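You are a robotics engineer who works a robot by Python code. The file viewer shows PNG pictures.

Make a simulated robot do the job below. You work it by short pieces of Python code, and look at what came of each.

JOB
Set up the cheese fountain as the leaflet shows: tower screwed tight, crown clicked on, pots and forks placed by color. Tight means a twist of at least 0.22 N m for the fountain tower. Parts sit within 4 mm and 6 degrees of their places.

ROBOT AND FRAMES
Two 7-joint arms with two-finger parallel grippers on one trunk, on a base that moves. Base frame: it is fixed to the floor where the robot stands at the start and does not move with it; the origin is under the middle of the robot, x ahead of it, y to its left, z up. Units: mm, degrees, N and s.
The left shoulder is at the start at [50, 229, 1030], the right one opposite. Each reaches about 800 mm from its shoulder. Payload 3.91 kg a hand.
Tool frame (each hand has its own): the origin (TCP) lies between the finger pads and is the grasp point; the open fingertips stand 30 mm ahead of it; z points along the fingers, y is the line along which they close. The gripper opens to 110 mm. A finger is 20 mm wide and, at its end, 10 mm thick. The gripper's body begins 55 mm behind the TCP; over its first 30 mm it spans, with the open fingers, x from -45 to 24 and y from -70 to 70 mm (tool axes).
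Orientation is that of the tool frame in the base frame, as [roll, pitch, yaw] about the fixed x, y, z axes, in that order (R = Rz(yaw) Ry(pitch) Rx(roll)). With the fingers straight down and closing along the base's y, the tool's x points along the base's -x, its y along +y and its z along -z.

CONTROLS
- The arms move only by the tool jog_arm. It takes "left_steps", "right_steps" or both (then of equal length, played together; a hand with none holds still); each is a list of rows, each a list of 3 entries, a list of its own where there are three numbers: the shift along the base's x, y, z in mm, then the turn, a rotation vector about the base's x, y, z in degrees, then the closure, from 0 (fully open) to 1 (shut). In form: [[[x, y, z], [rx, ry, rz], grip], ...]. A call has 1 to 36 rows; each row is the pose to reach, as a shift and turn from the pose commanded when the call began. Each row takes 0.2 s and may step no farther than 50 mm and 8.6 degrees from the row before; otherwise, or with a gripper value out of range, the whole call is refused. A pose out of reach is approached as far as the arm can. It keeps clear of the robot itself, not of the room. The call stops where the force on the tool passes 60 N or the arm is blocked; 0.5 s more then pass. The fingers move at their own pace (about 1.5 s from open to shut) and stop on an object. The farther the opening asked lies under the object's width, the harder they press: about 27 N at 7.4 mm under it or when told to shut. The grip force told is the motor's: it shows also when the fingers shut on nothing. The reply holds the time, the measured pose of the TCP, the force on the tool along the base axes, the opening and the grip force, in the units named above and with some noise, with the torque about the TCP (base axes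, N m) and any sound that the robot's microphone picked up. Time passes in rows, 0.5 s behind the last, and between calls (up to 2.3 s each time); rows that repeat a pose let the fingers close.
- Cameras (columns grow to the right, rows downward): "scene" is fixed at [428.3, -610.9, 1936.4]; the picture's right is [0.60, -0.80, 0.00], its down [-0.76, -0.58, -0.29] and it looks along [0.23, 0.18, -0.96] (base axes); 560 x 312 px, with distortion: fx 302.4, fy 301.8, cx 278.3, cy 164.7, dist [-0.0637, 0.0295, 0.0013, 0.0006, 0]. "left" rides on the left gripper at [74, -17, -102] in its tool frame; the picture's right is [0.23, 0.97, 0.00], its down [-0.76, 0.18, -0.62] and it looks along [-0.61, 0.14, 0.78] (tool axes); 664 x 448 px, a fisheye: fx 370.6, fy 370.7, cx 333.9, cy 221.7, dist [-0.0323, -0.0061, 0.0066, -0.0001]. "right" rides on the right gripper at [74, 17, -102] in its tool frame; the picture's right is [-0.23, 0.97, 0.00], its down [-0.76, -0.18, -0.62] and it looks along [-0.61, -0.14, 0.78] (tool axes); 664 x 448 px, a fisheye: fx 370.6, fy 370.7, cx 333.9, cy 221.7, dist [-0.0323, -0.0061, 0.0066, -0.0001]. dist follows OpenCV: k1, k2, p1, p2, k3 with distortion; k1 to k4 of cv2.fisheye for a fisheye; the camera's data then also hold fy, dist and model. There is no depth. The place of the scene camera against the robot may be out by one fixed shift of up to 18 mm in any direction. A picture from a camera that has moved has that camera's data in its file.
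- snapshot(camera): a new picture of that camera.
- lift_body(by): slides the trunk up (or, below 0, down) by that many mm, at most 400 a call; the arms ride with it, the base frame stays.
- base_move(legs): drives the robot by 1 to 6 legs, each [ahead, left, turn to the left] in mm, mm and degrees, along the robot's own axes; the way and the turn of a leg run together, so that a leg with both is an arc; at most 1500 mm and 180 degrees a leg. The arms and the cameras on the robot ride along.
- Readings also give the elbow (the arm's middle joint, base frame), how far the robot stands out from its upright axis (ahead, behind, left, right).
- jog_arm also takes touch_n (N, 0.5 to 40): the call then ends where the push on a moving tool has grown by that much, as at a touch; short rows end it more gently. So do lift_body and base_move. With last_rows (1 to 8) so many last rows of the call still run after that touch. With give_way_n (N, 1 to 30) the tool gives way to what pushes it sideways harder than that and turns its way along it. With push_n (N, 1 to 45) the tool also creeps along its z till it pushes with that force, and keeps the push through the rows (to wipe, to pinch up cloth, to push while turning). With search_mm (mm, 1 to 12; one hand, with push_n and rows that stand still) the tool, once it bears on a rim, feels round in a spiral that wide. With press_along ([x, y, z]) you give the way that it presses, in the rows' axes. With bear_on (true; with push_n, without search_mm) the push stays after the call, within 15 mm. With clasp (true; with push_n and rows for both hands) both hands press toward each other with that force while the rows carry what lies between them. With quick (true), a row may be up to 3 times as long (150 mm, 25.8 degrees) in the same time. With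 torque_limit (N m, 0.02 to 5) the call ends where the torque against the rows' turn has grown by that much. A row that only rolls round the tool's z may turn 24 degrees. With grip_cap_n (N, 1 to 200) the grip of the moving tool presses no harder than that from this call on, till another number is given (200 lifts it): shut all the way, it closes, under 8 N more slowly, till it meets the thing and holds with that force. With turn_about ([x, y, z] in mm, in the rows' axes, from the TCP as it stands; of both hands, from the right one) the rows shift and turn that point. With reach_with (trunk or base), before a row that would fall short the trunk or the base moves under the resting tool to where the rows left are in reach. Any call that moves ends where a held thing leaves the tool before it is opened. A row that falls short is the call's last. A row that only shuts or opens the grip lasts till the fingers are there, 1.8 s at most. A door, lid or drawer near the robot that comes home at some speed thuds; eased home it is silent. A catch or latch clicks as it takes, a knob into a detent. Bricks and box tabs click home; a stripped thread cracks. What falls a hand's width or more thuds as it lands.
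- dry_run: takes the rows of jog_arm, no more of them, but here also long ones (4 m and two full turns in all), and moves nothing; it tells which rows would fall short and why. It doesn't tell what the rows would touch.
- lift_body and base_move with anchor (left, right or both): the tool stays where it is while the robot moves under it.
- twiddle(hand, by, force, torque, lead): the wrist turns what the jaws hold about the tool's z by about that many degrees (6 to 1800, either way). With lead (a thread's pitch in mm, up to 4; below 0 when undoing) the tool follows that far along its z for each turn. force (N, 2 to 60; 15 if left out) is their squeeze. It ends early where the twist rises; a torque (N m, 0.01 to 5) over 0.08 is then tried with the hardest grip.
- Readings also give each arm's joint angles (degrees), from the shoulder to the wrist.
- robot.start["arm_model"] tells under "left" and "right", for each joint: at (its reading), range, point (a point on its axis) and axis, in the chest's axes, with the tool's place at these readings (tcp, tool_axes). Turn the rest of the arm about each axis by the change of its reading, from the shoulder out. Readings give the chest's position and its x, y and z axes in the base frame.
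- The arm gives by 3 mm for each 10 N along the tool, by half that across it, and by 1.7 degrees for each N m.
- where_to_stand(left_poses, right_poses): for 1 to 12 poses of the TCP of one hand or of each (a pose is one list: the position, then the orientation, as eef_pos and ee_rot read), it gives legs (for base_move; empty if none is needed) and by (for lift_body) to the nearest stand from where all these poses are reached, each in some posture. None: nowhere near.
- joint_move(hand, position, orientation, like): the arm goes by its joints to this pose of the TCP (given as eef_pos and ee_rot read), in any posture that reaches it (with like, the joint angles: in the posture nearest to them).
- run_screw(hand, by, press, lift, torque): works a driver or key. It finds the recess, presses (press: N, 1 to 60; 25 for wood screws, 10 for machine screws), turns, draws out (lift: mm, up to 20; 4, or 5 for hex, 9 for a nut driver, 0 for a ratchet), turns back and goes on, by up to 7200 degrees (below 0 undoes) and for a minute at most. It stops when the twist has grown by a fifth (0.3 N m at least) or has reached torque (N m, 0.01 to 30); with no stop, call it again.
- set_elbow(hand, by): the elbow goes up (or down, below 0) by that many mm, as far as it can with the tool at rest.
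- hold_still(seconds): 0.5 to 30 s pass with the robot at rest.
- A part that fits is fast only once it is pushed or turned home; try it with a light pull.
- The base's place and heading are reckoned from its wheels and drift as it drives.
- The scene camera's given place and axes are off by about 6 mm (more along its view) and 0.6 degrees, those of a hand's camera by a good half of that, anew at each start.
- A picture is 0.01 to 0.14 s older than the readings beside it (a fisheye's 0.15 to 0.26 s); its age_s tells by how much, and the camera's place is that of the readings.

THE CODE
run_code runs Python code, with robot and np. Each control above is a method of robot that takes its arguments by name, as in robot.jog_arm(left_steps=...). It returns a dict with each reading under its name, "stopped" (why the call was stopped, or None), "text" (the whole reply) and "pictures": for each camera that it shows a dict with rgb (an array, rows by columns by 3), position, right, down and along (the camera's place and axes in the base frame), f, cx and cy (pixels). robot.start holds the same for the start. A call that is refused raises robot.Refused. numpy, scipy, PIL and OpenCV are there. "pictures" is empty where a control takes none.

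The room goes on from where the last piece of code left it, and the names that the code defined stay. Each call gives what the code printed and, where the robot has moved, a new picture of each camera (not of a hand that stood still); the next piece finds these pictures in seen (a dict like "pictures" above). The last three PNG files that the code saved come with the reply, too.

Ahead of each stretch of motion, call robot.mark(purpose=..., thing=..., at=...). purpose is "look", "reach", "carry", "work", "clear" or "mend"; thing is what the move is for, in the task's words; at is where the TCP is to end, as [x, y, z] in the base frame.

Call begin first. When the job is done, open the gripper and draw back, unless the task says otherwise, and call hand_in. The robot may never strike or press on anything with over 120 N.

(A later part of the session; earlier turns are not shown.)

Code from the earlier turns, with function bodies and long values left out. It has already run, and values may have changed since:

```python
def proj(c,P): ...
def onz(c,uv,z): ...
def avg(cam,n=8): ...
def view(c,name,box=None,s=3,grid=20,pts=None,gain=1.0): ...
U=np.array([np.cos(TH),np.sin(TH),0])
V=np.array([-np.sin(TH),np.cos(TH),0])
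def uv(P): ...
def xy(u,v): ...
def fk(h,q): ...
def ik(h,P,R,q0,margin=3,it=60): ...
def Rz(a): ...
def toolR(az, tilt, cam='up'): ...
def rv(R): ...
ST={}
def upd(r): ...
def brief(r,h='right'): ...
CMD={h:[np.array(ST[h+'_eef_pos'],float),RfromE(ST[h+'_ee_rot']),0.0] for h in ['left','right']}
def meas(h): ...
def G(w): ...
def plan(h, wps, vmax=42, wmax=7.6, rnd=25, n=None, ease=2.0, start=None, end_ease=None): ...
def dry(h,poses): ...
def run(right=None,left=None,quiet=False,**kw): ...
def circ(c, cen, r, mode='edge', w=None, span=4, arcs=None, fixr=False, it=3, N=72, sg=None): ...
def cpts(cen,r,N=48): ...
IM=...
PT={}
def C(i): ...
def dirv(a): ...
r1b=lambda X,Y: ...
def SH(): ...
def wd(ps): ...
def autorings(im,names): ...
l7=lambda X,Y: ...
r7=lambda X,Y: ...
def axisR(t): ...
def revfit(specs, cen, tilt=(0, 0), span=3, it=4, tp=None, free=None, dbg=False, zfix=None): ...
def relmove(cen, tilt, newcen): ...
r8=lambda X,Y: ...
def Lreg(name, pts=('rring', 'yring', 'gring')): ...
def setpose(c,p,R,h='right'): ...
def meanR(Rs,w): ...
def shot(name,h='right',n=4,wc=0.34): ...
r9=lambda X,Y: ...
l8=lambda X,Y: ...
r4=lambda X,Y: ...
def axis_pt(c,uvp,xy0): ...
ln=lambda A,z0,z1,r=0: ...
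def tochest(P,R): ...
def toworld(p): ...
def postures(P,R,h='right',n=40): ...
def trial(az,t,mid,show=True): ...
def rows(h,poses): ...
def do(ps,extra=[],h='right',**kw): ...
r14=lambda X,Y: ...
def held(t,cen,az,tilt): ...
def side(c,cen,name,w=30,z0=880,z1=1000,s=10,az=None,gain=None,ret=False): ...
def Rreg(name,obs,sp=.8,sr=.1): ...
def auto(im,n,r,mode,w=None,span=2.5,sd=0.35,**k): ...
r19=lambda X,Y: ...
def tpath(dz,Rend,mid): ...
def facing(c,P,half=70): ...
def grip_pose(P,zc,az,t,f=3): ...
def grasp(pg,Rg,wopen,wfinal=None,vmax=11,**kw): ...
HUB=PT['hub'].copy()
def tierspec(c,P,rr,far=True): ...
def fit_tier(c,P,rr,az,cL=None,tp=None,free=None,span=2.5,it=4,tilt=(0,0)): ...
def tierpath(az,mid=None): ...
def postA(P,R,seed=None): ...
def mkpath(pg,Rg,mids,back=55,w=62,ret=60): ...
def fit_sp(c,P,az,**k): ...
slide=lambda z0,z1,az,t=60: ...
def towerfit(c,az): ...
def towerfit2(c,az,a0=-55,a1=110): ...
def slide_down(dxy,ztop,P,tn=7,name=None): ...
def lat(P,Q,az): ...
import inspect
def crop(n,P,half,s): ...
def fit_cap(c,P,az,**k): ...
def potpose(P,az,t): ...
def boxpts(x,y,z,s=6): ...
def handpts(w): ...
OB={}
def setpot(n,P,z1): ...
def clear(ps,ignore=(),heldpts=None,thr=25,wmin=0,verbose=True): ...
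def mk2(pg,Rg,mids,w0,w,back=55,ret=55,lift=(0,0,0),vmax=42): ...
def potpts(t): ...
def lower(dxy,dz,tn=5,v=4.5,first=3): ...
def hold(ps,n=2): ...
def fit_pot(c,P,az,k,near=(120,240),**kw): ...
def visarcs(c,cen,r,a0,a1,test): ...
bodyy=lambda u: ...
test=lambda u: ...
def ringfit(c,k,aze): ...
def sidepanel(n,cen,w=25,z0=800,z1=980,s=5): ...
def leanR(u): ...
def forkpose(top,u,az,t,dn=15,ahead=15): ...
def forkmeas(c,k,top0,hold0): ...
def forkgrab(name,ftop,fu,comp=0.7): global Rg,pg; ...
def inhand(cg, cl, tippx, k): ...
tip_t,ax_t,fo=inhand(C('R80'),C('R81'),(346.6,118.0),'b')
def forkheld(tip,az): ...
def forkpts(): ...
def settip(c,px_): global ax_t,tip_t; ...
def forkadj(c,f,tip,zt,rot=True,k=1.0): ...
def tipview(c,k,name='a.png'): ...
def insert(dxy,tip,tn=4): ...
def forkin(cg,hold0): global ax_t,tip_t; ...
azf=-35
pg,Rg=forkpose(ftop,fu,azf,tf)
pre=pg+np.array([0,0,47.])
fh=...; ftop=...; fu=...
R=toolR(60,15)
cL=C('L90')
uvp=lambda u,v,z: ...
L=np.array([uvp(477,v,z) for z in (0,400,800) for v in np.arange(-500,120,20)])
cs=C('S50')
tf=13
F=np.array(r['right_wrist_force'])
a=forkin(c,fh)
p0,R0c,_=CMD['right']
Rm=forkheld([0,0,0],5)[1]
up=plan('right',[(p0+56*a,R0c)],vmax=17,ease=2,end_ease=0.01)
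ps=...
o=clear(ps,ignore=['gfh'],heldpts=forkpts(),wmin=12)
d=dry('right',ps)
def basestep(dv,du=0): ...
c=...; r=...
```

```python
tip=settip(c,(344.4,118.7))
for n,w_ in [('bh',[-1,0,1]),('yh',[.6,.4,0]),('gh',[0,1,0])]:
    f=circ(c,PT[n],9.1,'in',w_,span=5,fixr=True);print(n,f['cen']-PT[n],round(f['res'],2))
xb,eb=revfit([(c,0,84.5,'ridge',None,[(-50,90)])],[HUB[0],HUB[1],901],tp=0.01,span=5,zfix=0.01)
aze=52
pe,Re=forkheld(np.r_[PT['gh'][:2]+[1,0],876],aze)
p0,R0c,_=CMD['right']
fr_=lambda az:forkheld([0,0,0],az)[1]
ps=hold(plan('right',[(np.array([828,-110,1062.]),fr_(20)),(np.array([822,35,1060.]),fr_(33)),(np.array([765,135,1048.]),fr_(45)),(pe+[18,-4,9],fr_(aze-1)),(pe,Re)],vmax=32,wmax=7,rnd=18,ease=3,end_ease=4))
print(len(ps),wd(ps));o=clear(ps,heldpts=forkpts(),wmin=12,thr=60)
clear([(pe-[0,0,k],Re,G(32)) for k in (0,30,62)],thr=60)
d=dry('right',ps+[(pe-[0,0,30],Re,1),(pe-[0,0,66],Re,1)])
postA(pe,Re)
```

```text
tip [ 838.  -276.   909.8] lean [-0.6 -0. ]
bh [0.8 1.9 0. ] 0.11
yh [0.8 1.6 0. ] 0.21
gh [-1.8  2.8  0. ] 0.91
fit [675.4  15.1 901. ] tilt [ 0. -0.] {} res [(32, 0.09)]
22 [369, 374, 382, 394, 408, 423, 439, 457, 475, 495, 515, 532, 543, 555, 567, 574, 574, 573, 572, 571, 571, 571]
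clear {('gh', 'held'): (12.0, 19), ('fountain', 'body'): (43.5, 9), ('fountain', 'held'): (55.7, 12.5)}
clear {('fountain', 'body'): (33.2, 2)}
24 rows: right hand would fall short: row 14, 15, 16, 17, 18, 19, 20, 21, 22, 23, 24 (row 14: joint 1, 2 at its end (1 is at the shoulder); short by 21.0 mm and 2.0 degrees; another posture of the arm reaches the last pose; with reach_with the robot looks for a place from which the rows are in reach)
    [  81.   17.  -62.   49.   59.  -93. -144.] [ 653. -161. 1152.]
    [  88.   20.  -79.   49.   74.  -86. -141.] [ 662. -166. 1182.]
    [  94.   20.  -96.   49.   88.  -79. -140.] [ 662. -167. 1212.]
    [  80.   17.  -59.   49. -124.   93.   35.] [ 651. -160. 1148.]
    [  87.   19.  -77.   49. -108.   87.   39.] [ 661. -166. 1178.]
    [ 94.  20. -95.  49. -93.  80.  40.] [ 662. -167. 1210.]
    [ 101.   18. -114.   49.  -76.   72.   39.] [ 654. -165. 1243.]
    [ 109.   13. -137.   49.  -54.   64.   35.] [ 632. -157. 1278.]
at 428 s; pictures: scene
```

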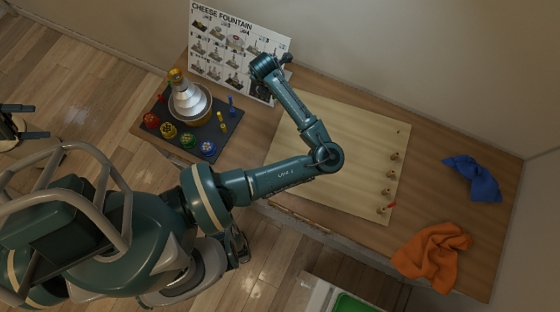

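```python
print([k for k in d.keys()])
def variant(wps,aze,vmax=32,rnd=18):
    pe,Re=forkheld(np.r_[PT['gh'][:2]+[0,3],876],aze)
    ps=hold(plan('right',[(np.array(p,float),fr_(az)) for p,az in wps]+[(pe+[18,-4,9],fr_(aze)),(pe,Re)],vmax=vmax,wmax=7.5,rnd=rnd,ease=3,end_ease=4))
    chk=ps+[(pe-[0,0,30],Re,1),(pe-[0,0,66],Re,1)]
    if len(chk)>36: chk=chk[1:-1:2]+[chk[-1]]
    t=robot.dry_run(right_steps=rows('right',chk))['text'];print(wps,aze,len(ps),t[:150]);return ps,'every row' in t
variant([((828,-110,1025),45),((822,35,1025),55),((765,135,1030),60)],62)
variant([((835,-200,1020),50),((828,-110,1020),60),((822,35,1025),65),((765,135,1030),68)],68)
variant([((870,-250,1020),20),((840,-110,1020),30),((822,35,1025),40),((765,135,1030),50)],55)
variant([((900,-260,1020),20),((845,-110,1020),30),((822,35,1025),40),((765,135,1030),50)],55)
variant([((828,-110,1025),-10),((822,35,1025),0),((765,135,1030),20)],30)
variant([((835,-200,1020),60),((828,-110,1020),80),((822,35,1025),80),((765,135,1030),80)],80)
postA(*CMD['right'][:2])
```

```text
['stopped', 'text', 'right hand would fall short', 'pictures']
[((828, -110, 1025), 45), ((822, 35, 1025), 55), ((765, 135, 1030), 60)] 62 22 right hand would fall short: row 14, 15, 16, 17, 18, 19, 20, 21, 22, 23, 24 (row 14: joint 1, 2 at its end (1 is at the shoulder); short by 18.0 mm an
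[((835, -200, 1020), 50), ((828, -110, 1020), 60), ((822, 35, 1025), 65), ((765, 135, 1030), 68)] 68 25 right hand would fall short: row 17, 18, 19, 20, 21, 22, 23, 24, 25, 26, 27 (row 17: joint 1, 2 at its end (1 is at the shoulder); short by 14.0 mm an
[((870, -250, 1020), 20), ((840, -110, 1020), 30), ((822, 35, 1025), 40), ((765, 135, 1030), 50)] 55 23 right hand would fall short: row 15, 16, 17, 18, 19, 20, 21, 22, 23, 24, 25 (row 15: joint 1, 2 at its end (1 is at the shoulder); short by 23.0 mm an
[((900, -260, 1020), 20), ((845, -110, 1020), 30), ((822, 35, 1025), 40), ((765, 135, 1030), 50)] 55 24 right hand would fall short: row 16, 17, 18, 19, 20, 21, 22, 23, 24, 25, 26 (row 16: joint 1, 2 at its end (1 is at the shoulder); short by 25.0 mm an
[((828, -110, 1025), -10), ((822, 35, 1025), 0), ((765, 135, 1030), 20)] 30 22 right hand would fall short: row 13, 14, 15, 16, 17, 18, 19, 20, 21, 22, 23, 24 (row 13: joint 1, 2 at its end (1 is at the shoulder); short by 28.0 m
[((835, -200, 1020), 60), ((828, -110, 1020), 80), ((822, 35, 1025), 80), ((765, 135, 1030), 80)] 80 27 right hand would fall short: row 12, 13, 14, 15, 16, 17, 18, 19, 20, 21, 22, 23, 24, 25, 26, 27, 28, 29 (row 12: joint 1, 7 at its end (1 is at the sh
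    [ 104.   99.  -92.  113.   80.  -98. -110.] [ 707. -558. 1184.]
    [  90.   99.  -80.  113.   82.  -95. -110.] [ 706. -560. 1195.]
    [  63.  101.  -56.  113.   85.  -90. -110.] [ 703. -562. 1220.]
    [  47.  104.  -44.  113.   88.  -86. -109.] [ 700. -562. 1242.]
    [ 103.   99.  -92.  113. -100.   97.   70.] [ 707. -558. 1185.]
    [ 89.  99. -79. 113. -98.  95.  70.] [ 706. -560. 1196.]
    [ 73. 100. -65. 113. -96.  92.  70.] [ 705. -562. 1209.]
    [ 49. 103. -45. 113. -93.  86.  71.] [ 700. -563. 1239.]
    [ -6. 146. -33. 113. -49.  38.  52.] [ 628. -438. 1438.]
at 428 s; pictures: scene
```

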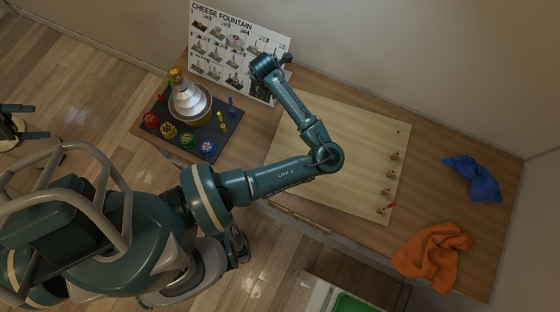

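```python
p0,R0c,_=CMD['right']
for dz in (50,80,110):
    pe,Re=forkheld(np.r_[PT['gh'][:2]+[0,3],876],60)
    ps=[(p0,R0c,1)]+plan('right',[(np.array(p,float),fr_(az)) for p,az in [((828,-110,1030),40),((822,35,1030),50),((765,135,1030),58)]]+[(pe,Re)],vmax=36,ease=2)+[(pe-[0,0,62],Re,1)]
    print(dz,robot.dry_run(right_steps=rows('right',[(p-[0,0,dz],R,g) for p,R,g in ps]))['text'][:170])
q0=np.array(ST['right_joint angles'],float)
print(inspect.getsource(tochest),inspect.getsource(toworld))
def jpath(q0,q1,N=15):
    out=[]
    for s in np.linspace(0,1,N):
        p,r_,pts,ax=fk('right',q0+(q1-q0)*s);A=np.array(ST['chest axes'],float)
        Rw=tochest(np.zeros(3),np.eye(3))[1].T@r_
        out.append((toworld(p),Rw,1.,toworld(pts[3])))
    return out
for tgt,az in [((828,-200,1062),15),((828,-110,1062),25),((822,-20,1062),35)]:
    Pc,Rc=tochest(np.array(tgt,float),fr_(az))
    for seed in [(40,70,-30,100,70,-100,-115),(80,70,-70,100,75,-90,-115),(100,70,-100,100,80,-80,-115)]:
        q1,e,pts=ik('right',Pc,Rc,np.array(seed,float));jp=jpath(q0,q1)
        P=np.array([a[0] for a in jp]);L_=P[0]+(P[-1]-P[0])*np.linspace(0,1,len(P))[:,None]
        print(tgt,q1.round(),round(e,1),'elbow',jp[-1][3].round(),'maxdev',np.abs(P-L_).max(0).round(),(P-L_)[7].round(),'lean',max(np.degrees(np.arccos((a[1]@ax_t)[2])) for a in jp).round())
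```

```text
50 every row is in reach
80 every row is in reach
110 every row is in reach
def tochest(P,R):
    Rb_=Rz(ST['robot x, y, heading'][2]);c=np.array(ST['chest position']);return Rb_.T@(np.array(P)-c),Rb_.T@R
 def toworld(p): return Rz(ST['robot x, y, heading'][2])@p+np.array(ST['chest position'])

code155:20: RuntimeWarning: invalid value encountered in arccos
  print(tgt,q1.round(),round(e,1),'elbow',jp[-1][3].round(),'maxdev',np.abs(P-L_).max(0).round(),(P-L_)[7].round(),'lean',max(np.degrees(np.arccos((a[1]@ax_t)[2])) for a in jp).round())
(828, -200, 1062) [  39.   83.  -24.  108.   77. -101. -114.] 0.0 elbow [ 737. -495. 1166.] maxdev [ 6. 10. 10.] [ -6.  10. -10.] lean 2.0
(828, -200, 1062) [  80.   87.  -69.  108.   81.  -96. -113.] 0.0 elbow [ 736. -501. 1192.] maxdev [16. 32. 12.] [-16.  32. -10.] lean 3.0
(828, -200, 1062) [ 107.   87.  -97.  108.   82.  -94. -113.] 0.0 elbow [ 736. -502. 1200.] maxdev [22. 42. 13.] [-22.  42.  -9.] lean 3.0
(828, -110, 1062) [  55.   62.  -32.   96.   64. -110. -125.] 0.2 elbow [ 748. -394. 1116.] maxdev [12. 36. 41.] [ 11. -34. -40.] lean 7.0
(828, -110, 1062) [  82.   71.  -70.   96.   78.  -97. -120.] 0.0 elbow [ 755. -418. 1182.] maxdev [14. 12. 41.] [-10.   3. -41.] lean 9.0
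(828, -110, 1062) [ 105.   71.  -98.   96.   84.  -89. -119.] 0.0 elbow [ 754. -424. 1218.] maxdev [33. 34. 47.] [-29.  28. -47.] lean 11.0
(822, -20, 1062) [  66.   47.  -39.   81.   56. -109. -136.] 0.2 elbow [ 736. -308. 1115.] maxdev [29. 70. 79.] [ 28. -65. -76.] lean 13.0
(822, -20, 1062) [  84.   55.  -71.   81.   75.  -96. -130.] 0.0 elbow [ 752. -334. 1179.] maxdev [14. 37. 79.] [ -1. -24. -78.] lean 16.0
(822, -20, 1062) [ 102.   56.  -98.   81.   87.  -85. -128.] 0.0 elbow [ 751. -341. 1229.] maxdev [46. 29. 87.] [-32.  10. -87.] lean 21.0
at 428 s; pictures: scene
```

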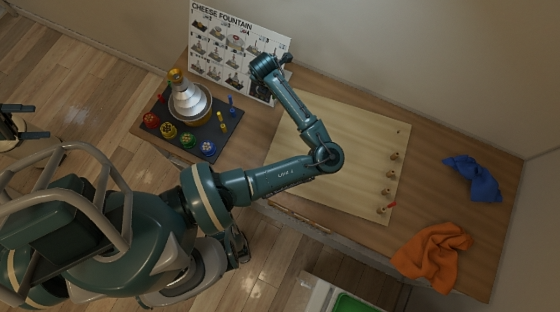

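```python
m0={k:meas(k) for k in ('left','right')};z0=ST['chest position'][2]
r=upd(robot.lift_body(by=70,anchor='right'));brief(r)
for k in ('left','right'):
    CMD[k][0]=meas(k)[0];CMD[k][1]=meas(k)[1];print(k,meas(k)[0]-m0[k][0])
CMD['right'][0]=CMD['right'][0]+[0.4,0.4,1.5]
aze=58
pe,Re=forkheld(np.r_[PT['gh'][:2]+[-0.5,3],877],aze)
ps=hold(plan('right',[(np.array(p,float),fr_(az)) for p,az in [((828,-110,1040),36),((822,35,1040),48),((765,138,1038),55)]]+[(pe+[18,-4,7],fr_(aze)),(pe,Re)],vmax=32,wmax=7,rnd=18,ease=3,end_ease=4))
print(len(ps),wd(ps));o=clear(ps,heldpts=forkpts(),wmin=12,thr=60)
clear([(pe-[0,0,k],Re,G(32)) for k in (0,30,62)],thr=60)
d=dry('right',ps+[(pe-[0,0,30],Re,1),(pe-[0,0,68],Re,1)])
postA(pe,Re)
```

```text
t 430.0 stop None pos [ 832.8 -277.4 1057.3] rot [179.9 -13.1   4.9] F [ 0.2  1.4 -0.3] T [0.01, -0.02, -0.03] w 11.9 g 26.8
  q [ -48.   76.   51.  115.   70.  -92. -110.] elbow [ 698. -563. 1213.] chest [ 221.1 -325.8 1260.3]
left [-1.1  0.5 69.8]
right [ 0.2 -1.2 -0.2]
22 [362, 366, 374, 386, 400, 416, 432, 450, 469, 489, 510, 527, 540, 553, 566, 574, 575, 575, 574, 573, 573, 573]
clear {('gh', 'held'): (13.0, 21), ('fountain', 'body'): (30.9, 10), ('leaflet', 'held'): (55.9, 10), ('fountain', 'held'): (56.0, 12.5)}
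clear {('fountain', 'body'): (42.0, 2)}
24 rows: every row is in reach
    [  75.   17.  -64.   48.   58.  -85. -150.] [ 650. -165. 1190.]
    [  82.   19.  -82.   48.   74.  -78. -147.] [ 660. -167. 1220.]
    [  88.   19.  -98.   48.   88.  -72. -146.] [ 661. -164. 1248.]
    [  74.   17.  -61.   48. -124.   86.   29.] [ 649. -165. 1186.]
    [  81.   19.  -79.   48. -108.   79.   33.] [ 659. -167. 1216.]
    [ 88.  19. -97.  48. -93.  73.  34.] [ 661. -165. 1246.]
    [  95.   17. -115.   48.  -78.   66.   33.] [ 655. -159. 1276.]
    [ 102.   12. -138.   48.  -54.   57.   29.] [ 634. -146. 1311.]
at 430 s; pictures: scene, left
```

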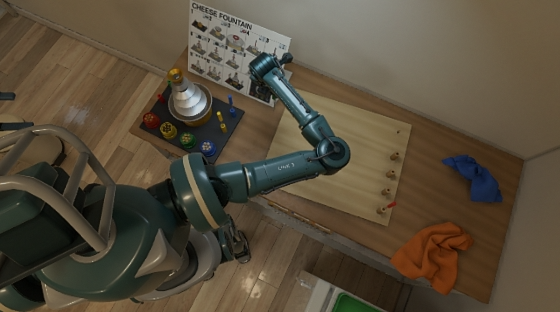

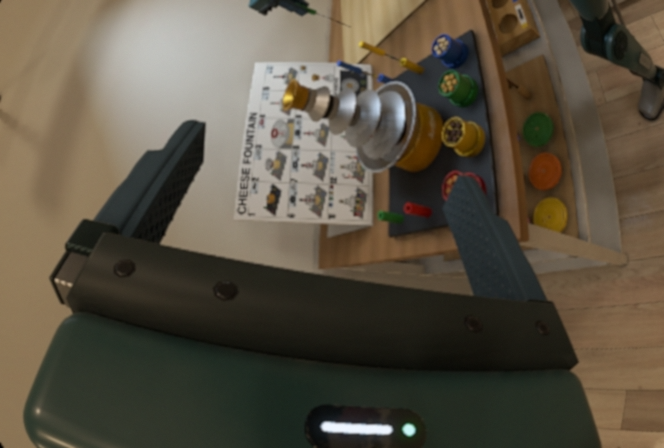

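```python
ps1=plan('right',[(np.array([830,-80,1040.]),fr_(38))],vmax=26,wmax=7,ease=2,end_ease=1)
r=do(ps1)
q=np.array(r['right_joint angles'])
if q[0]>20 and q[1]<85 and r['stopped'] is None:
    ps=hold(plan('right',[(np.array(p,float),fr_(az)) for p,az in [((826,35,1042),48),((768,140,1038),55)]]+[(pe+[18,-3,7],fr_(aze)),(pe,Re)],vmax=30,wmax=7,rnd=18,ease=1.5,end_ease=4))
    o=clear(ps,heldpts=forkpts(),wmin=12,thr=60)
    r=do(ps,extra=[(pe-[0,0,30],Re,1),(pe-[0,0,68],Re,1)]);c=shot('R93',wc=0,n=12);f,tip=tipview(c,'g')
```

```text
10 rows: every row is in reach
t 432.4 stop None pos [ 831.   -78.7 1039.7] rot [179.9 -12.4  38.1] F [ 0.  -0.1  0.3] T [-0.01, 0.0, 0.03] w 11.9 g 27.5
  q [ -56.  123.   33.   91.   99.  -56. -130.] elbow [ 744. -373. 1350.] chest [ 220.2 -326.4 1261.7]
  > right joints allow a turn about the tool's z of: [320.0, -40.0]
  err [ 1.   1.3 -0.3] [-0.1  0.   0.1]
at 432 s; pictures: scene, right
```

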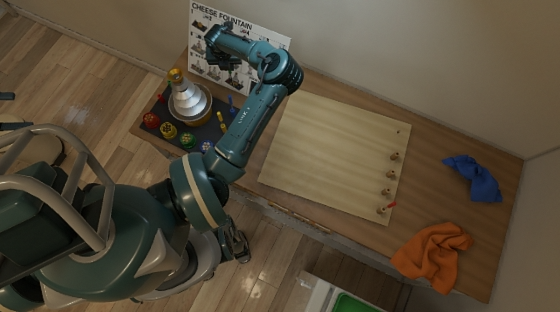

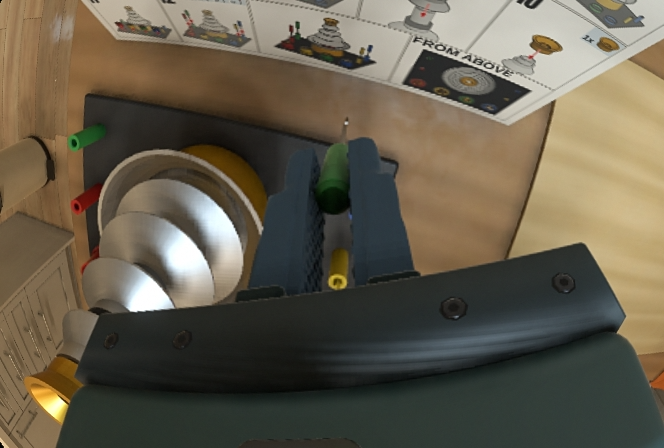

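```python
def rest(az1,az2,aze,z1=1042):
    pe,Re=forkheld(np.r_[PT['gh'][:2]+[-0.5,3],877],aze)
    ps=hold(plan('right',[(np.array(p,float),fr_(az)) for p,az in [((826,35,z1),az1),((768,140,1038),az2)]]+[(pe+[18,-3,7],fr_(aze)),(pe,Re)],vmax=30,wmax=7,rnd=18,ease=1.5,end_ease=4))
    d=dry('right',ps+[(pe-[0,0,30],Re,1),(pe-[0,0,68],Re,1)]);return ps,pe,Re
ps,pe,Re=rest(48,55,58)
print(d.get('right hand would fall short'))
print([k for k in dir(robot) if not k.startswith('_')])
postA(*CMD['right'][:2])
```

```text
18 rows: right hand would fall short: row 6, 7, 8, 9, 10, 11, 12, 13, 14, 15, 16, 17, 18 (row 6: joint 1, 2 at its end (1 is at the shoulder); short by 18.0 mm and 1.0 degrees; another posture of the arm reaches the last pose; with reach_with the robot looks for a place from which the rows are in reach)
None
['Refused', 'start']
    [  57.   64.  -52.   92.   67.  -89. -134.] [ 748. -399. 1189.]
    [  75.   67.  -77.   92.   75.  -81. -132.] [ 755. -403. 1231.]
    [  96.   67. -104.   92.   82.  -73. -130.] [ 756. -400. 1271.]
    [  55.   63.  -50.   92. -114.   90.   45.] [ 747. -399. 1185.]
    [  67.   66.  -66.   92. -108.   85.   47.] [ 752. -402. 1213.]
    [  80.   68.  -84.   92. -103.   79.   49.] [ 756. -402. 1241.]
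    [ 92.  68. -99.  92. -99.  74.  50.] [ 756. -401. 1263.]
    [ 103.   66. -114.   92.  -95.   70.   50.] [ 755. -396. 1287.]
    [ 115.   63. -130.   92.  -89.   64.   51.] [ 752. -389. 1314.]
at 432 s; pictures: scene
```

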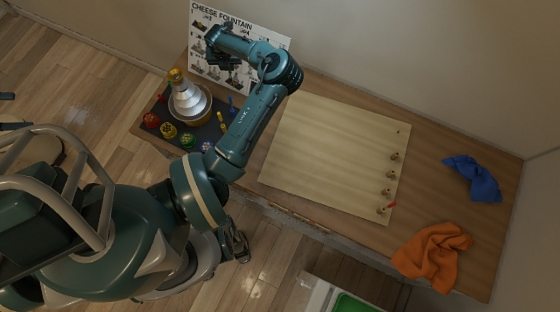

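```python
B0=np.r_[ST['robot x, y, heading'][:2],0]
def emu(ps,th):
    Q=Rz(-th);return [(B0+Q@(p-B0),Q@R,g) for p,R,g in ps]
p0,R0c,_=CMD['right']
def keyposes(azg,azr):
    pe,Re=forkheld(np.r_[PT['gh'][:2]+[-0.5,3],877],azg)
    A=[(p0,R0c,1),(np.array([826,35,1042.]),fr_((38+azg)/2),1),(np.array([768,140,1038.]),fr_(azg),1),(pe,Re,1),(pe-[0,0,66],Re,1),(pe,Re,1)]
    A+=[(np.array([790,90,1045.]),fr_(35),1),(np.array([828,-100,1045.]),fr_(20),1),(np.array([830,-400,1040.]),fr_(-15),1),(np.array([790,-810,1020.]),fr_(-50),1),(np.array([790,-810,955.]),fr_(-50),1),(np.array([790,-810,1035.]),fr_(-50),1)]
    pr,Rr=forkheld(np.r_[PT['rh'][:2]+[-0.5,3],877],azr)
    A+=[(np.array([830,-400,1050.]),fr_(-15),1),(np.array([825,-100,1070.]),fr_(20),1),(np.array([775,70,1075.]),fr_(35),1),(np.array([680,125,1065.]),fr_(azr),1),(pr,Rr,1),(pr-[0,0,66],Rr,1)]
    return A
for th in (12,16,20,24):
    A=emu(keyposes(50,55),th)
    out=[]
    for sl in (A[:6],A):
        try: t=robot.dry_run(right_steps=rows('right',sl))['text'][:130]
        except robot.Refused as e: t=str(e)[:100]
        out.append(t)
    print(th,out)
```

```text
12 ['right hand would fall short: row 4, 5, 6 (row 4: joint 1, 2 at its end (1 is at the shoulder); short by 44.0 mm and 0.0 degrees; a', 'right hand would fall short: row 4, 5, 6, 17, 18 (row 4: joint 1, 2 at its end (1 is at the shoulder); short by 44.0 mm and 0.0 de']
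16 ['right hand would fall short: row 5, 6 (row 5: joint 1, 2 at its end (1 is at the shoulder); short by 43.0 mm and 0.0 degrees; anot', 'right hand would fall short: row 5, 6, 18 (row 5: joint 1, 2 at its end (1 is at the shoulder); short by 43.0 mm and 0.0 degrees; ']
20 ['right hand would fall short: row 5 (row 5: joint 1, 2 at its end (1 is at the shoulder); short by 5.0 mm and 0.0 degrees; another ', 'right hand would fall short: row 5, 10, 11, 12, 13 (row 5: joint 1, 2 at its end (1 is at the shoulder); short by 5.0 mm and 0.0 d']
24 ['every row is in reach', 'every row is in reach']
at 432 s; pictures: scene
```

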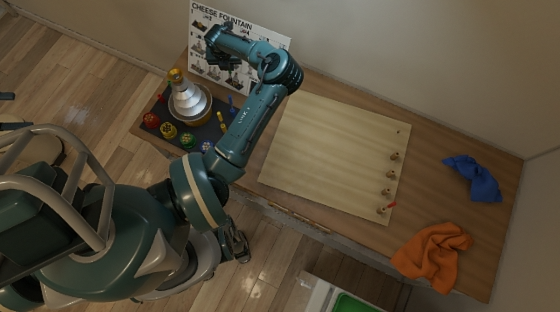

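```python
m0={k:meas(k) for k in ('left','right')}
r=upd(robot.base_move(legs=[[0,0,25]],anchor='right'));brief(r);print(ST['robot x, y, heading'])
for k in ('left','right'):
    CMD[k][0]=meas(k)[0];CMD[k][1]=meas(k)[1];print(k,meas(k)[0]-m0[k][0],rv(meas(k)[1]@m0[k][1].T))
c=shot('R93',wc=0,n=10)
for n,w_ in [('yh',[.6,.4,0]),('gh',[-.5,1,0]),('rh',[1,-1,0])]:
    f=circ(c,PT[n],4.3,'out',w_,span=6,fixr=True);print(n,f['cen']-PT[n],round(f['res'],2))
xb,eb=revfit([(c,0,84.5,'ridge',None,[(-10,130)])],[HUB[0],HUB[1]+3,901],tp=0.01,span=6,zfix=0.01)
view(c,'a.png',(40,60,420,320),3.5,pts=proj(c,np.r_[cpts(PT['gh'],9,16),cpts(PT['rh'],9,16),cpts([HUB[0],HUB[1],901],84.5)]))
ps,pe,Re=rest(44,50,50)
```

```text
t 436.5 stop None pos [ 828.3  -76.6 1040.3] rot [-179.9  -12.6   38.6] F [ 0.9  0.7 -0.5] T [-0.04, 0.02, -0.02] w 11.9 g 27.0
  q [ -36.   58.   53.  108.   60.  -99. -142.] elbow [ 720. -378. 1137.] chest [ 220.3 -326.3 1261.7]
[218.7, -327.6, 87.2]
left [-233.7  -28.7   -0.9] [ 0.1 -0.  25.4]
right [-2.7  2.1  0.6] [ 0.3 -0.   0.5]
R93 tcp [ 828.4  -76.4 1038.9] cam-cmd [ 0.2  0.4 -2.7] eef-cmd [0. 0. 0.] [-0.1 -0.  -0.1] [0. 0. 0.]
yh [-0.   1.2  0. ] 0.28
gh [-2.6  3.2  0. ] 0.14
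rh [-2.9  3.3  0. ] 0.44
fit [673.3  15.  901. ] tilt [0. 0.] {} res [(31, 0.12)]
17 rows: every row is in reach
at 436 s; pictures: scene, left, a.png
```

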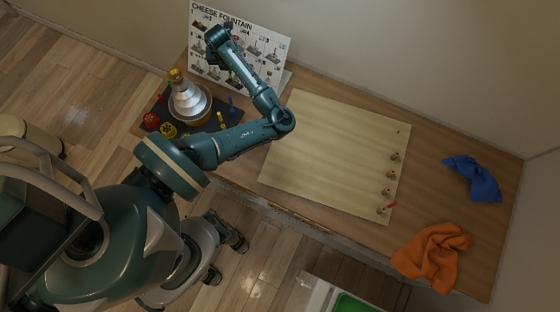

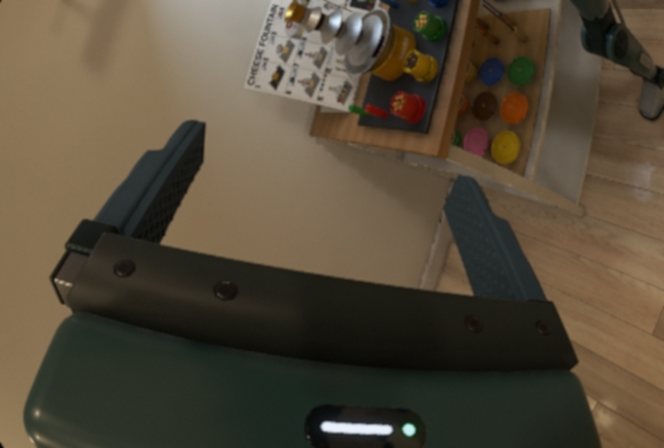

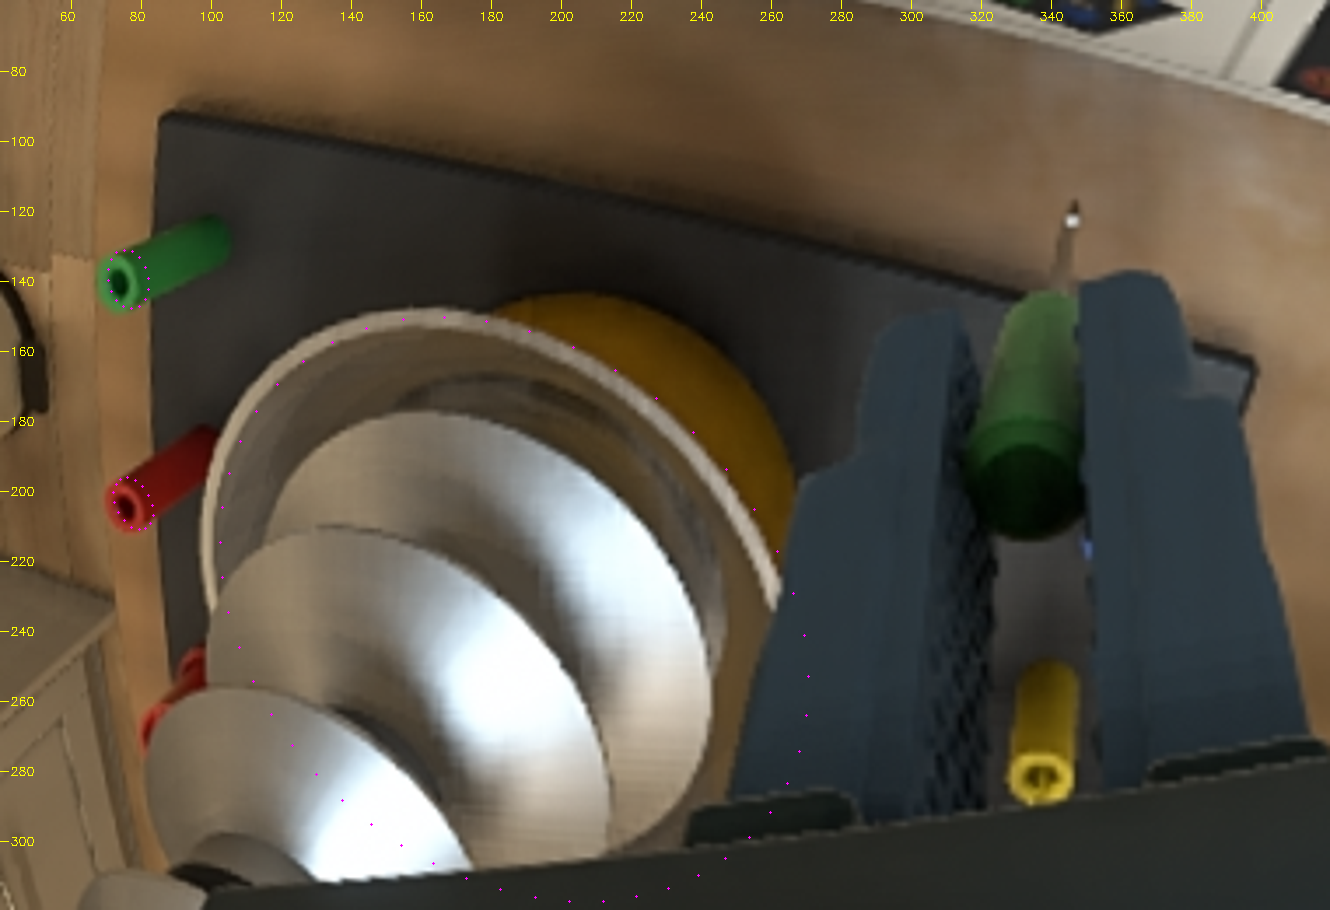

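```python
for n in ['gh','rh']: PT[n]=PT[n]+[-2.2,3.0,0]
for n in ['fountain','gh','rh']: OB[n]=[(x_-2,y_+3.5,r_,a_,b_) for x_,y_,r_,a_,b_ in OB[n]]
aze=46
pe,Re=forkheld(np.r_[PT['gh'][:2],876],aze)
ps=hold(plan('right',[(np.array(p,float),fr_(az)) for p,az in [((824,38,1044),41),((768,143,1040),44)]]+[(pe+[18,-3,7],fr_(aze)),(pe,Re)],vmax=26,wmax=7,rnd=18,ease=2,end_ease=4))
o=clear(ps,heldpts=forkpts(),wmin=12,thr=60);clear([(pe-[0,0,k],Re,G(32)) for k in (0,30,62)],thr=60)
robot.mark(purpose='carry',thing='green fork',at=(pe-[0,0,62]).tolist())
r=do(ps,extra=[(pe-[0,0,30],Re,1),(pe-[0,0,68],Re,1)]);c=shot('R94',wc=0,n=12);f,tip=tipview(c,'g')
```

```text
clear {('gh', 'held'): (12.0, 14), ('fountain', 'body'): (36.6, 3), ('leaflet', 'held'): (53.8, 4)}
clear {('fountain', 'body'): (25.8, 2)}
19 rows: every row is in reach
t 440.0 stop None pos [ 698.1  167.5 1021.4] rot [-179.9  -12.4   45.8] F [ 0.1  0.3 -0.2] T [0.0, 0.0, 0.02] w 11.9 g 27.0
  q [ -59.  128.   29.   83.  104.  -53. -118.] elbow [ 699. -124. 1353.] chest [ 220.6 -327.  1263.8]
  > right joints allow a turn about the tool's z of: [300.0, -50.0]
  err [-0.4 -0.8 -2.6] [ 0.1  0.2 -0.2]
R94 tcp [ 698.5  168.1 1021.4] cam-cmd [ 0.4  0.4 -2.5] eef-cmd [-0.4 -0.8 -2.6] [ 0.   0.2 -0.1] [ 0.1  0.2 -0.2]
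holder [700.7 170.9 863.7] 0.1 tip [700.  170.6 873.4] lean [ 0.2 -0.1] holder-tip [0.7, 0.3]
at 440 s; pictures: scene, right, a.png
```

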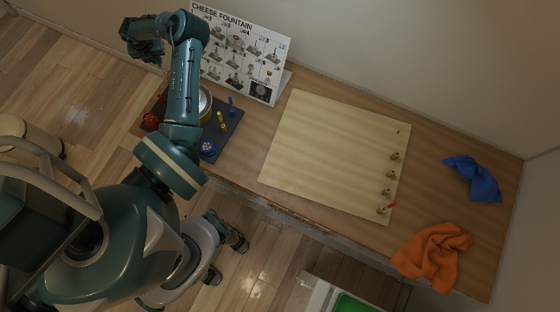

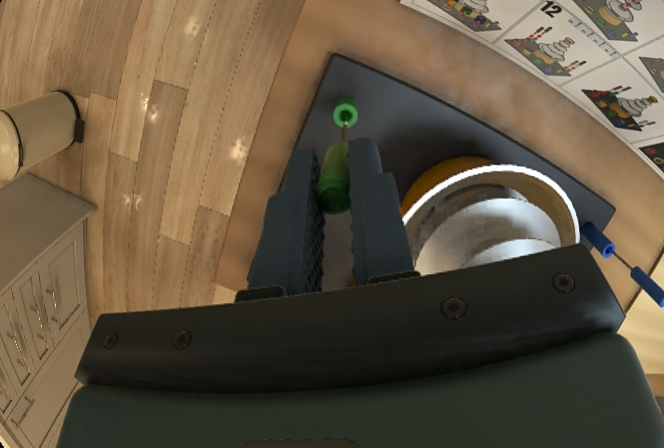

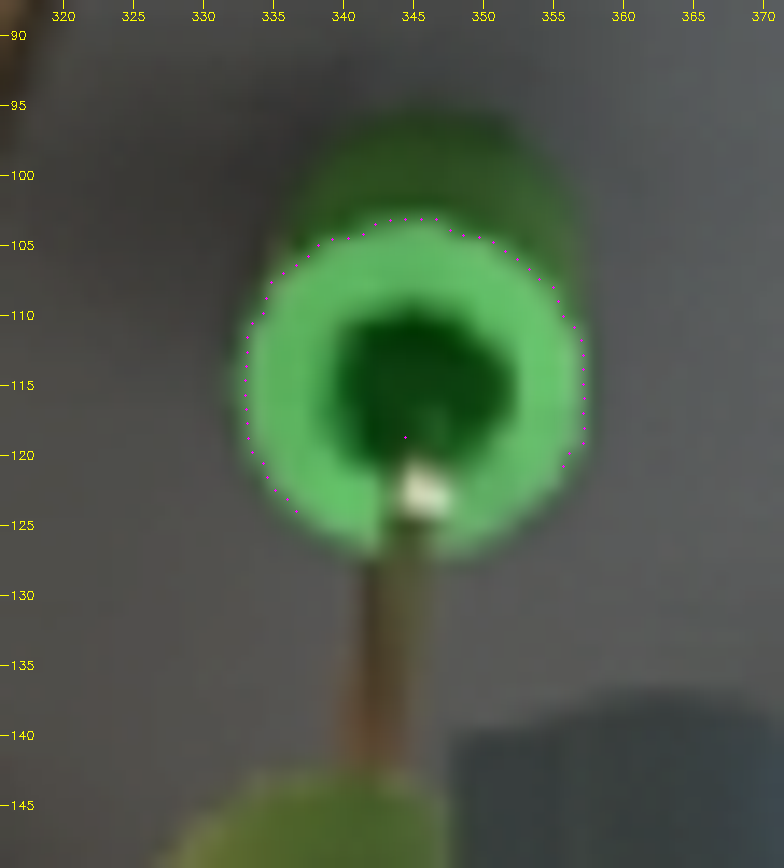

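```python
dxy=(f['cen']-tip)[:2]
r=insert(dxy*0.7,tip);c=shot('R95',wc=0,n=8);print('tip',c['tcp'][0]+c['tcp'][1]@tip_t)
view(c,'b.png',(290,90,390,220),6,grid=10,gain=1.3)
```

```text
16 rows: every row is in reach
t 444.2 stop stopped in row 16 (right hand): the force on the tool changed by as much as was asked; the commanded pose now lies on the row's line, as far along as the tool got pos [697.6 169.7 963.1] rot [-179.9  -12.4   45.8] F [-0.1  0.1 -0.1] T [0.01, 0.02, -0.03] w 11.9 g 26.9
  q [ -66.  132.   25.   80.  107.  -43. -118.] elbow [ 688.  -96. 1330.] chest [ 221.5 -327.3 1260.9]
  > right joints allow a turn about the tool's z of: [300.0, -50.0]
  > stopped in row 16 (right hand): the force on the tool changed by as much as was asked; the commanded pose now lies on the row's line, as far along as the tool got
  err [-1.4  1.2  2.8] [ 0.1  0.2 -0.2]
R95 tcp [698.2 169.8 962.4] cam-cmd [ 1.2  0.3 -1.3] eef-cmd [0. 0. 0.] [-0.1  0.  -0. ] [0. 0. 0.]
tip [699.8 172.3 814.4]
at 444 s; pictures: scene, right, b.png
```

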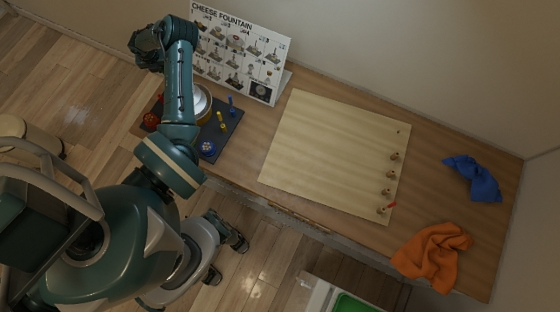

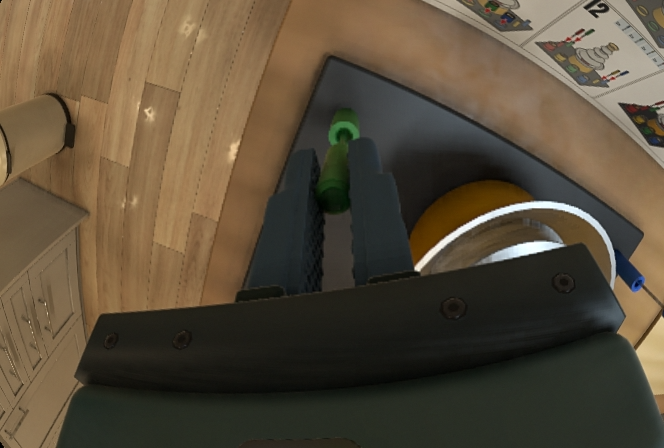

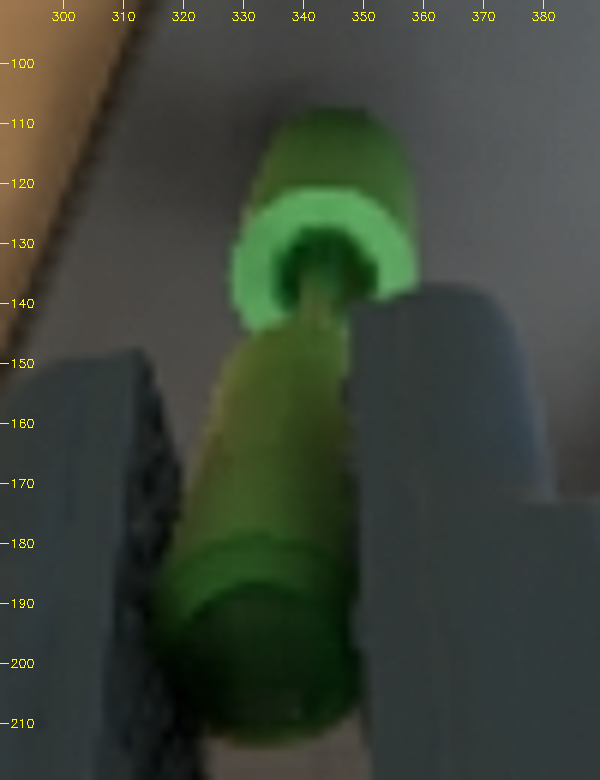

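```python
OB['gfork2']=[(699.8,172,7,800,964)]
rt85=onz(C('R85'),(483.5,214.5),957.5);print('red top in R85',rt85)
drift=np.array([3.5,3.0,0]);ftop=rt85+drift;fu=np.array([0.035,0,1]);fu/=np.linalg.norm(fu)
OB['rfork']=[(ftop[0],ftop[1],10,800,958)]
azf=-55
pg,Rg=forkpose(ftop,fu,azf,tf);pre=pg+np.array([0,0,48.])
p0,R0c,_=CMD['right']
ps=hold(plan('right',[(p0+[0,0,62],R0c,G(32)),(np.array([775,125,1045.]),toolR(38,tf),G(32)),(np.array([822,10,1050.]),toolR(25,tf),G(32)),(np.array([830,-400,1035.]),toolR(-20,tf),G(32)),(np.array([802,-720,1024.]),toolR(-50,12),G(32)),(pre+[2,12,10],Rg,G(32)),(pre,Rg,G(32))],start=(p0,R0c,G(32)),vmax=42,wmax=8,rnd=14,ease=2.5))
print(len(ps),wd(ps));o=clear(ps,thr=45);print([p.round().tolist() for p,_,_ in ps[:4]])
d=dry('right',ps+[(pg,Rg,G(32)),(pg+76*fu,Rg,1)])
k=int(np.argmin([abs(p[1]+520) for p,_,_ in ps]))
if 'every row' in d['text'] and min(v[0] for v in o.values())>4:
    robot.mark(purpose='clear',thing='green fork',at=(p0+[0,0,62]).tolist())
    run(right=[(p0,R0c,G(32))],quiet=True)
    robot.mark(purpose='reach',thing='red fork',at=pg.tolist())
    r=run(right=ps[:k])
    ps2=hold(plan('right',[(np.array([802,-720,1024.]),toolR(-50,12),G(32)),(pre+[2,12,10],Rg,G(32)),(pre,Rg,G(32))],vmax=42,wmax=8,rnd=14,ease=1.5,end_ease=2.5))
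    r=do(ps2,extra=[(pg,Rg,G(32)),(pg+76*fu,Rg,1)]);c=shot('R96',wc=0,n=8)
    view(c,'a.png',(280,70,400,200),7,grid=10,pts=proj(c,cpts(ftop,6.5,24)))
```

```text
red top in R85 [ 791.8 -813.7  957.5]
31 [491, 486, 482, 481, 479, 463, 446, 430, 408, 387, 368, 354, 343, 336, 334, 337, 344, 354, 366, 382, 401, 423, 447, 474, 502, 533, 562, 580, 586, 586, 586]
clear {('gfork2', 'fing'): (9.0, 0.5), ('rfork', 'fing'): (16.7, 30), ('fountain', 'body'): (27.1, 0)}
[[698.0, 170.0, 972.0], [698.0, 170.0, 997.0], [709.0, 163.0, 1026.0], [742.0, 144.0, 1037.0]]
33 rows: right hand would fall short: row 24, 25, 26, 27, 28, 29, 30, 31, 32, 33 (row 24: joint 2, 5 at its end (1 is at the shoulder); short by 43.0 mm and 4.0 degrees; another posture of the arm reaches the last pose; with reach_with the robot looks for a place from which the rows are in reach)
at 444 s; pictures: scene
```

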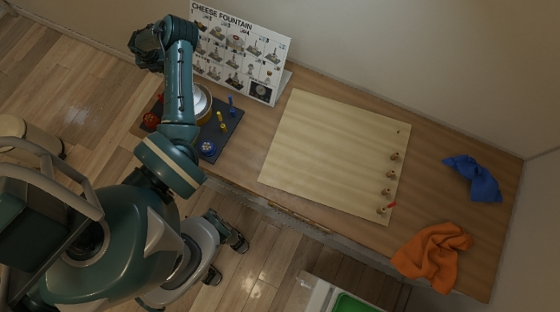

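```python
def redpath(mids,azf_):
    pg,Rg=forkpose(ftop,fu,azf_,tf);pre=pg+np.array([0,0,48.])
    ps=hold(plan('right',[(p0+[0,0,62],R0c,G(32)),(np.array([775,125,1045.]),toolR(38,tf),G(32)),(np.array([822,10,1045.]),toolR(25,tf),G(32))]+[(np.array(p,float),toolR(az,t),G(32)) for p,az,t in mids]+[(pre+[2,12,10],Rg,G(32)),(pre,Rg,G(32))],start=(p0,R0c,G(32)),vmax=42,wmax=8,rnd=14,ease=2.5),1)
    chk=ps+[(pg,Rg,G(32)),(pg+76*fu,Rg,1)]
    if len(chk)>36: chk=chk[1:-1:2]+[chk[-1]]
    t=robot.dry_run(right_steps=rows('right',chk))['text'];print(mids,azf_,len(ps),t[:32],t[t.find('(row'):][:50]);return ps
for azf_ in (-55,-75):
    redpath([((830,-400,1000),-20,13),((802,-720,1015),-50,13)],azf_)
    redpath([((830,-250,1010),-25,20),((830,-450,990),-50,25),((802,-720,1015),-60,15)],azf_)
    redpath([((900,-350,1020),-20,13),((850,-700,1020),-50,13)],azf_)
    redpath([((770,-300,1060),-20,13),((770,-700,1024),-50,13)],azf_)
    redpath([((830,-400,1035),-50,13),((802,-720,1024),-70,13)],azf_)
    redpath([((830,-400,1035),10,13),((802,-720,1024),-40,13)],azf_)
```

```text
[((830, -400, 1000), -20, 13), ((802, -720, 1015), -50, 13)] -55 30 right hand would fall short: row (row 25: joint 2, 3, 5 at its end (1 is at the sho
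[((830, -250, 1010), -25, 20), ((830, -450, 990), -50, 25), ((802, -720, 1015), -60, 15)] -55 30 every row is in reach h
[((900, -350, 1020), -20, 13), ((850, -700, 1020), -50, 13)] -55 31 right hand would fall short: row (row 27: joint 2, 3 at its end (1 is at the should
[((770, -300, 1060), -20, 13), ((770, -700, 1024), -50, 13)] -55 30 right hand would fall short: row (row 16: joint 2 at its end (1 is at the shoulder)
[((830, -400, 1035), -50, 13), ((802, -720, 1024), -70, 13)] -55 30 right hand would fall short: row (row 25: joint 2, 3 at its end (1 is at the should
[((830, -400, 1035), 10, 13), ((802, -720, 1024), -40, 13)] -55 30 right hand would fall short: row (row 18: joint 2, 7 at its end (1 is at the should
[((830, -400, 1000), -20, 13), ((802, -720, 1015), -50, 13)] -75 32 right hand would fall short: row (row 25: joint 2, 3, 5 at its end (1 is at the sho
[((830, -250, 1010), -25, 20), ((830, -450, 990), -50, 25), ((802, -720, 1015), -60, 15)] -75 30 every row is in reach h
[((900, -350, 1020), -20, 13), ((850, -700, 1020), -50, 13)] -75 31 right hand would fall short: row (row 27: joint 2, 3 at its end (1 is at the should
[((770, -300, 1060), -20, 13), ((770, -700, 1024), -50, 13)] -75 31 right hand would fall short: row (row 16: joint 2 at its end (1 is at the shoulder)
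[((830, -400, 1035), -50, 13), ((802, -720, 1024), -70, 13)] -75 30 right hand would fall short: row (row 25: joint 2, 3 at its end (1 is at the should
[((830, -400, 1035), 10, 13), ((802, -720, 1024), -40, 13)] -75 33 right hand would fall short: row (row 19: joint 2, 7 at its end (1 is at the should
at 444 s; pictures: scene
```

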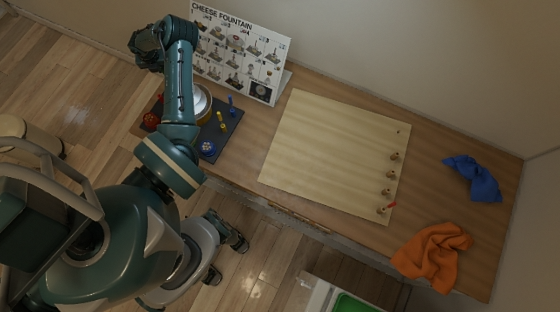

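```python
azf=-62
pg,Rg=forkpose(ftop,fu,azf,tf);pre=pg+np.array([0,0,48.])
ps=plan('right',[(p0+[0,0,62],R0c,G(32)),(np.array([775,125,1045.]),toolR(38,tf),G(32)),(np.array([824,10,1040.]),toolR(22,tf),G(32)),(np.array([830,-250,1005.]),toolR(-25,21),G(32)),(np.array([828,-480,990.]),toolR(-52,25),G(32))],start=(p0,R0c,G(32)),vmax=42,wmax=8,rnd=14,ease=2.5,end_ease=1)
mk=lambda st:hold(plan('right',[(np.array([803,-720,1020.]),toolR(-60,15),G(32)),(pre+[2,12,9],Rg,G(32)),(pre,Rg,G(32))],vmax=40,wmax=8,rnd=14,ease=1.5,end_ease=2.5,start=st))
o=clear(ps+mk(ps[-1]),thr=45)
chk=ps+mk(ps[-1])[:-2]+[(pg,Rg,G(32)),(pg+76*fu,Rg,1)];d=dry('right',chk)
if 'every row' in d['text'] and min(v[0] for v in o.values())>4:
    robot.mark(purpose='clear',thing='green fork',at=(p0+[0,0,62]).tolist())
    run(right=[(p0,R0c,G(32))],quiet=True)
    robot.mark(purpose='reach',thing='red fork',at=pg.tolist())
    r=run(right=ps)
    r=do(mk(None),extra=[(pg,Rg,G(32)),(pg+76*fu,Rg,1)]);c=shot('R96',wc=0,n=8)
    view(c,'a.png',(280,70,400,200),7,grid=10,pts=proj(c,cpts(ftop,6.5,24)))
```

```text
clear {('gfork2', 'fing'): (9.0, 0.5), ('rfork', 'fing'): (16.6, 33), ('fountain', 'body'): (27.0, 0)}
34 rows: every row is in reach
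t 449.4 stop None pos [ 829.6 -482.6  991.7] rot [179.7 -24.9 -51.6] F [-1.   0.3 -0.2] T [0.01, 0.0, 0.01] w 31.9 g 0.0
  q [  17.  132. -117.  114.   65.  -11.  -35.] elbow [ 687. -368. 1448.] chest [ 221.5 -327.1 1260.6]
  > right joints allow a turn about the tool's z of: [230.0, -300.0]
  err [ 1.6 -2.6  1.7] [-0.1  0.3  0.3]
15 rows: every row is in reach
t 453.0 stop None pos [ 795.6 -810.8 1006.1] rot [177.9 -11.8 -61.5] F [-0.2  0.9  0.9] T [-0.01, 0.0, 0.02] w 31.9 g 0.2
  q [ -67.   52. -129.   38.  115.   79.  -12.] elbow [ 677. -491. 1195.] chest [ 221.8 -326.8 1262.2]
  > right joints allow a turn about the tool's z of: [180.0, -160.0]
  err [ 1.9 -3.   0.9] [0.1 0.4 0. ]
R96 tcp [ 795.4 -810.  1005.7] cam-cmd [ 1.6 -1.4  0.1] eef-cmd [ 1.9 -3.   0.9] [0.1 0.3 0. ] [0.1 0.4 0. ]
at 453 s; pictures: scene, right, a.png
```

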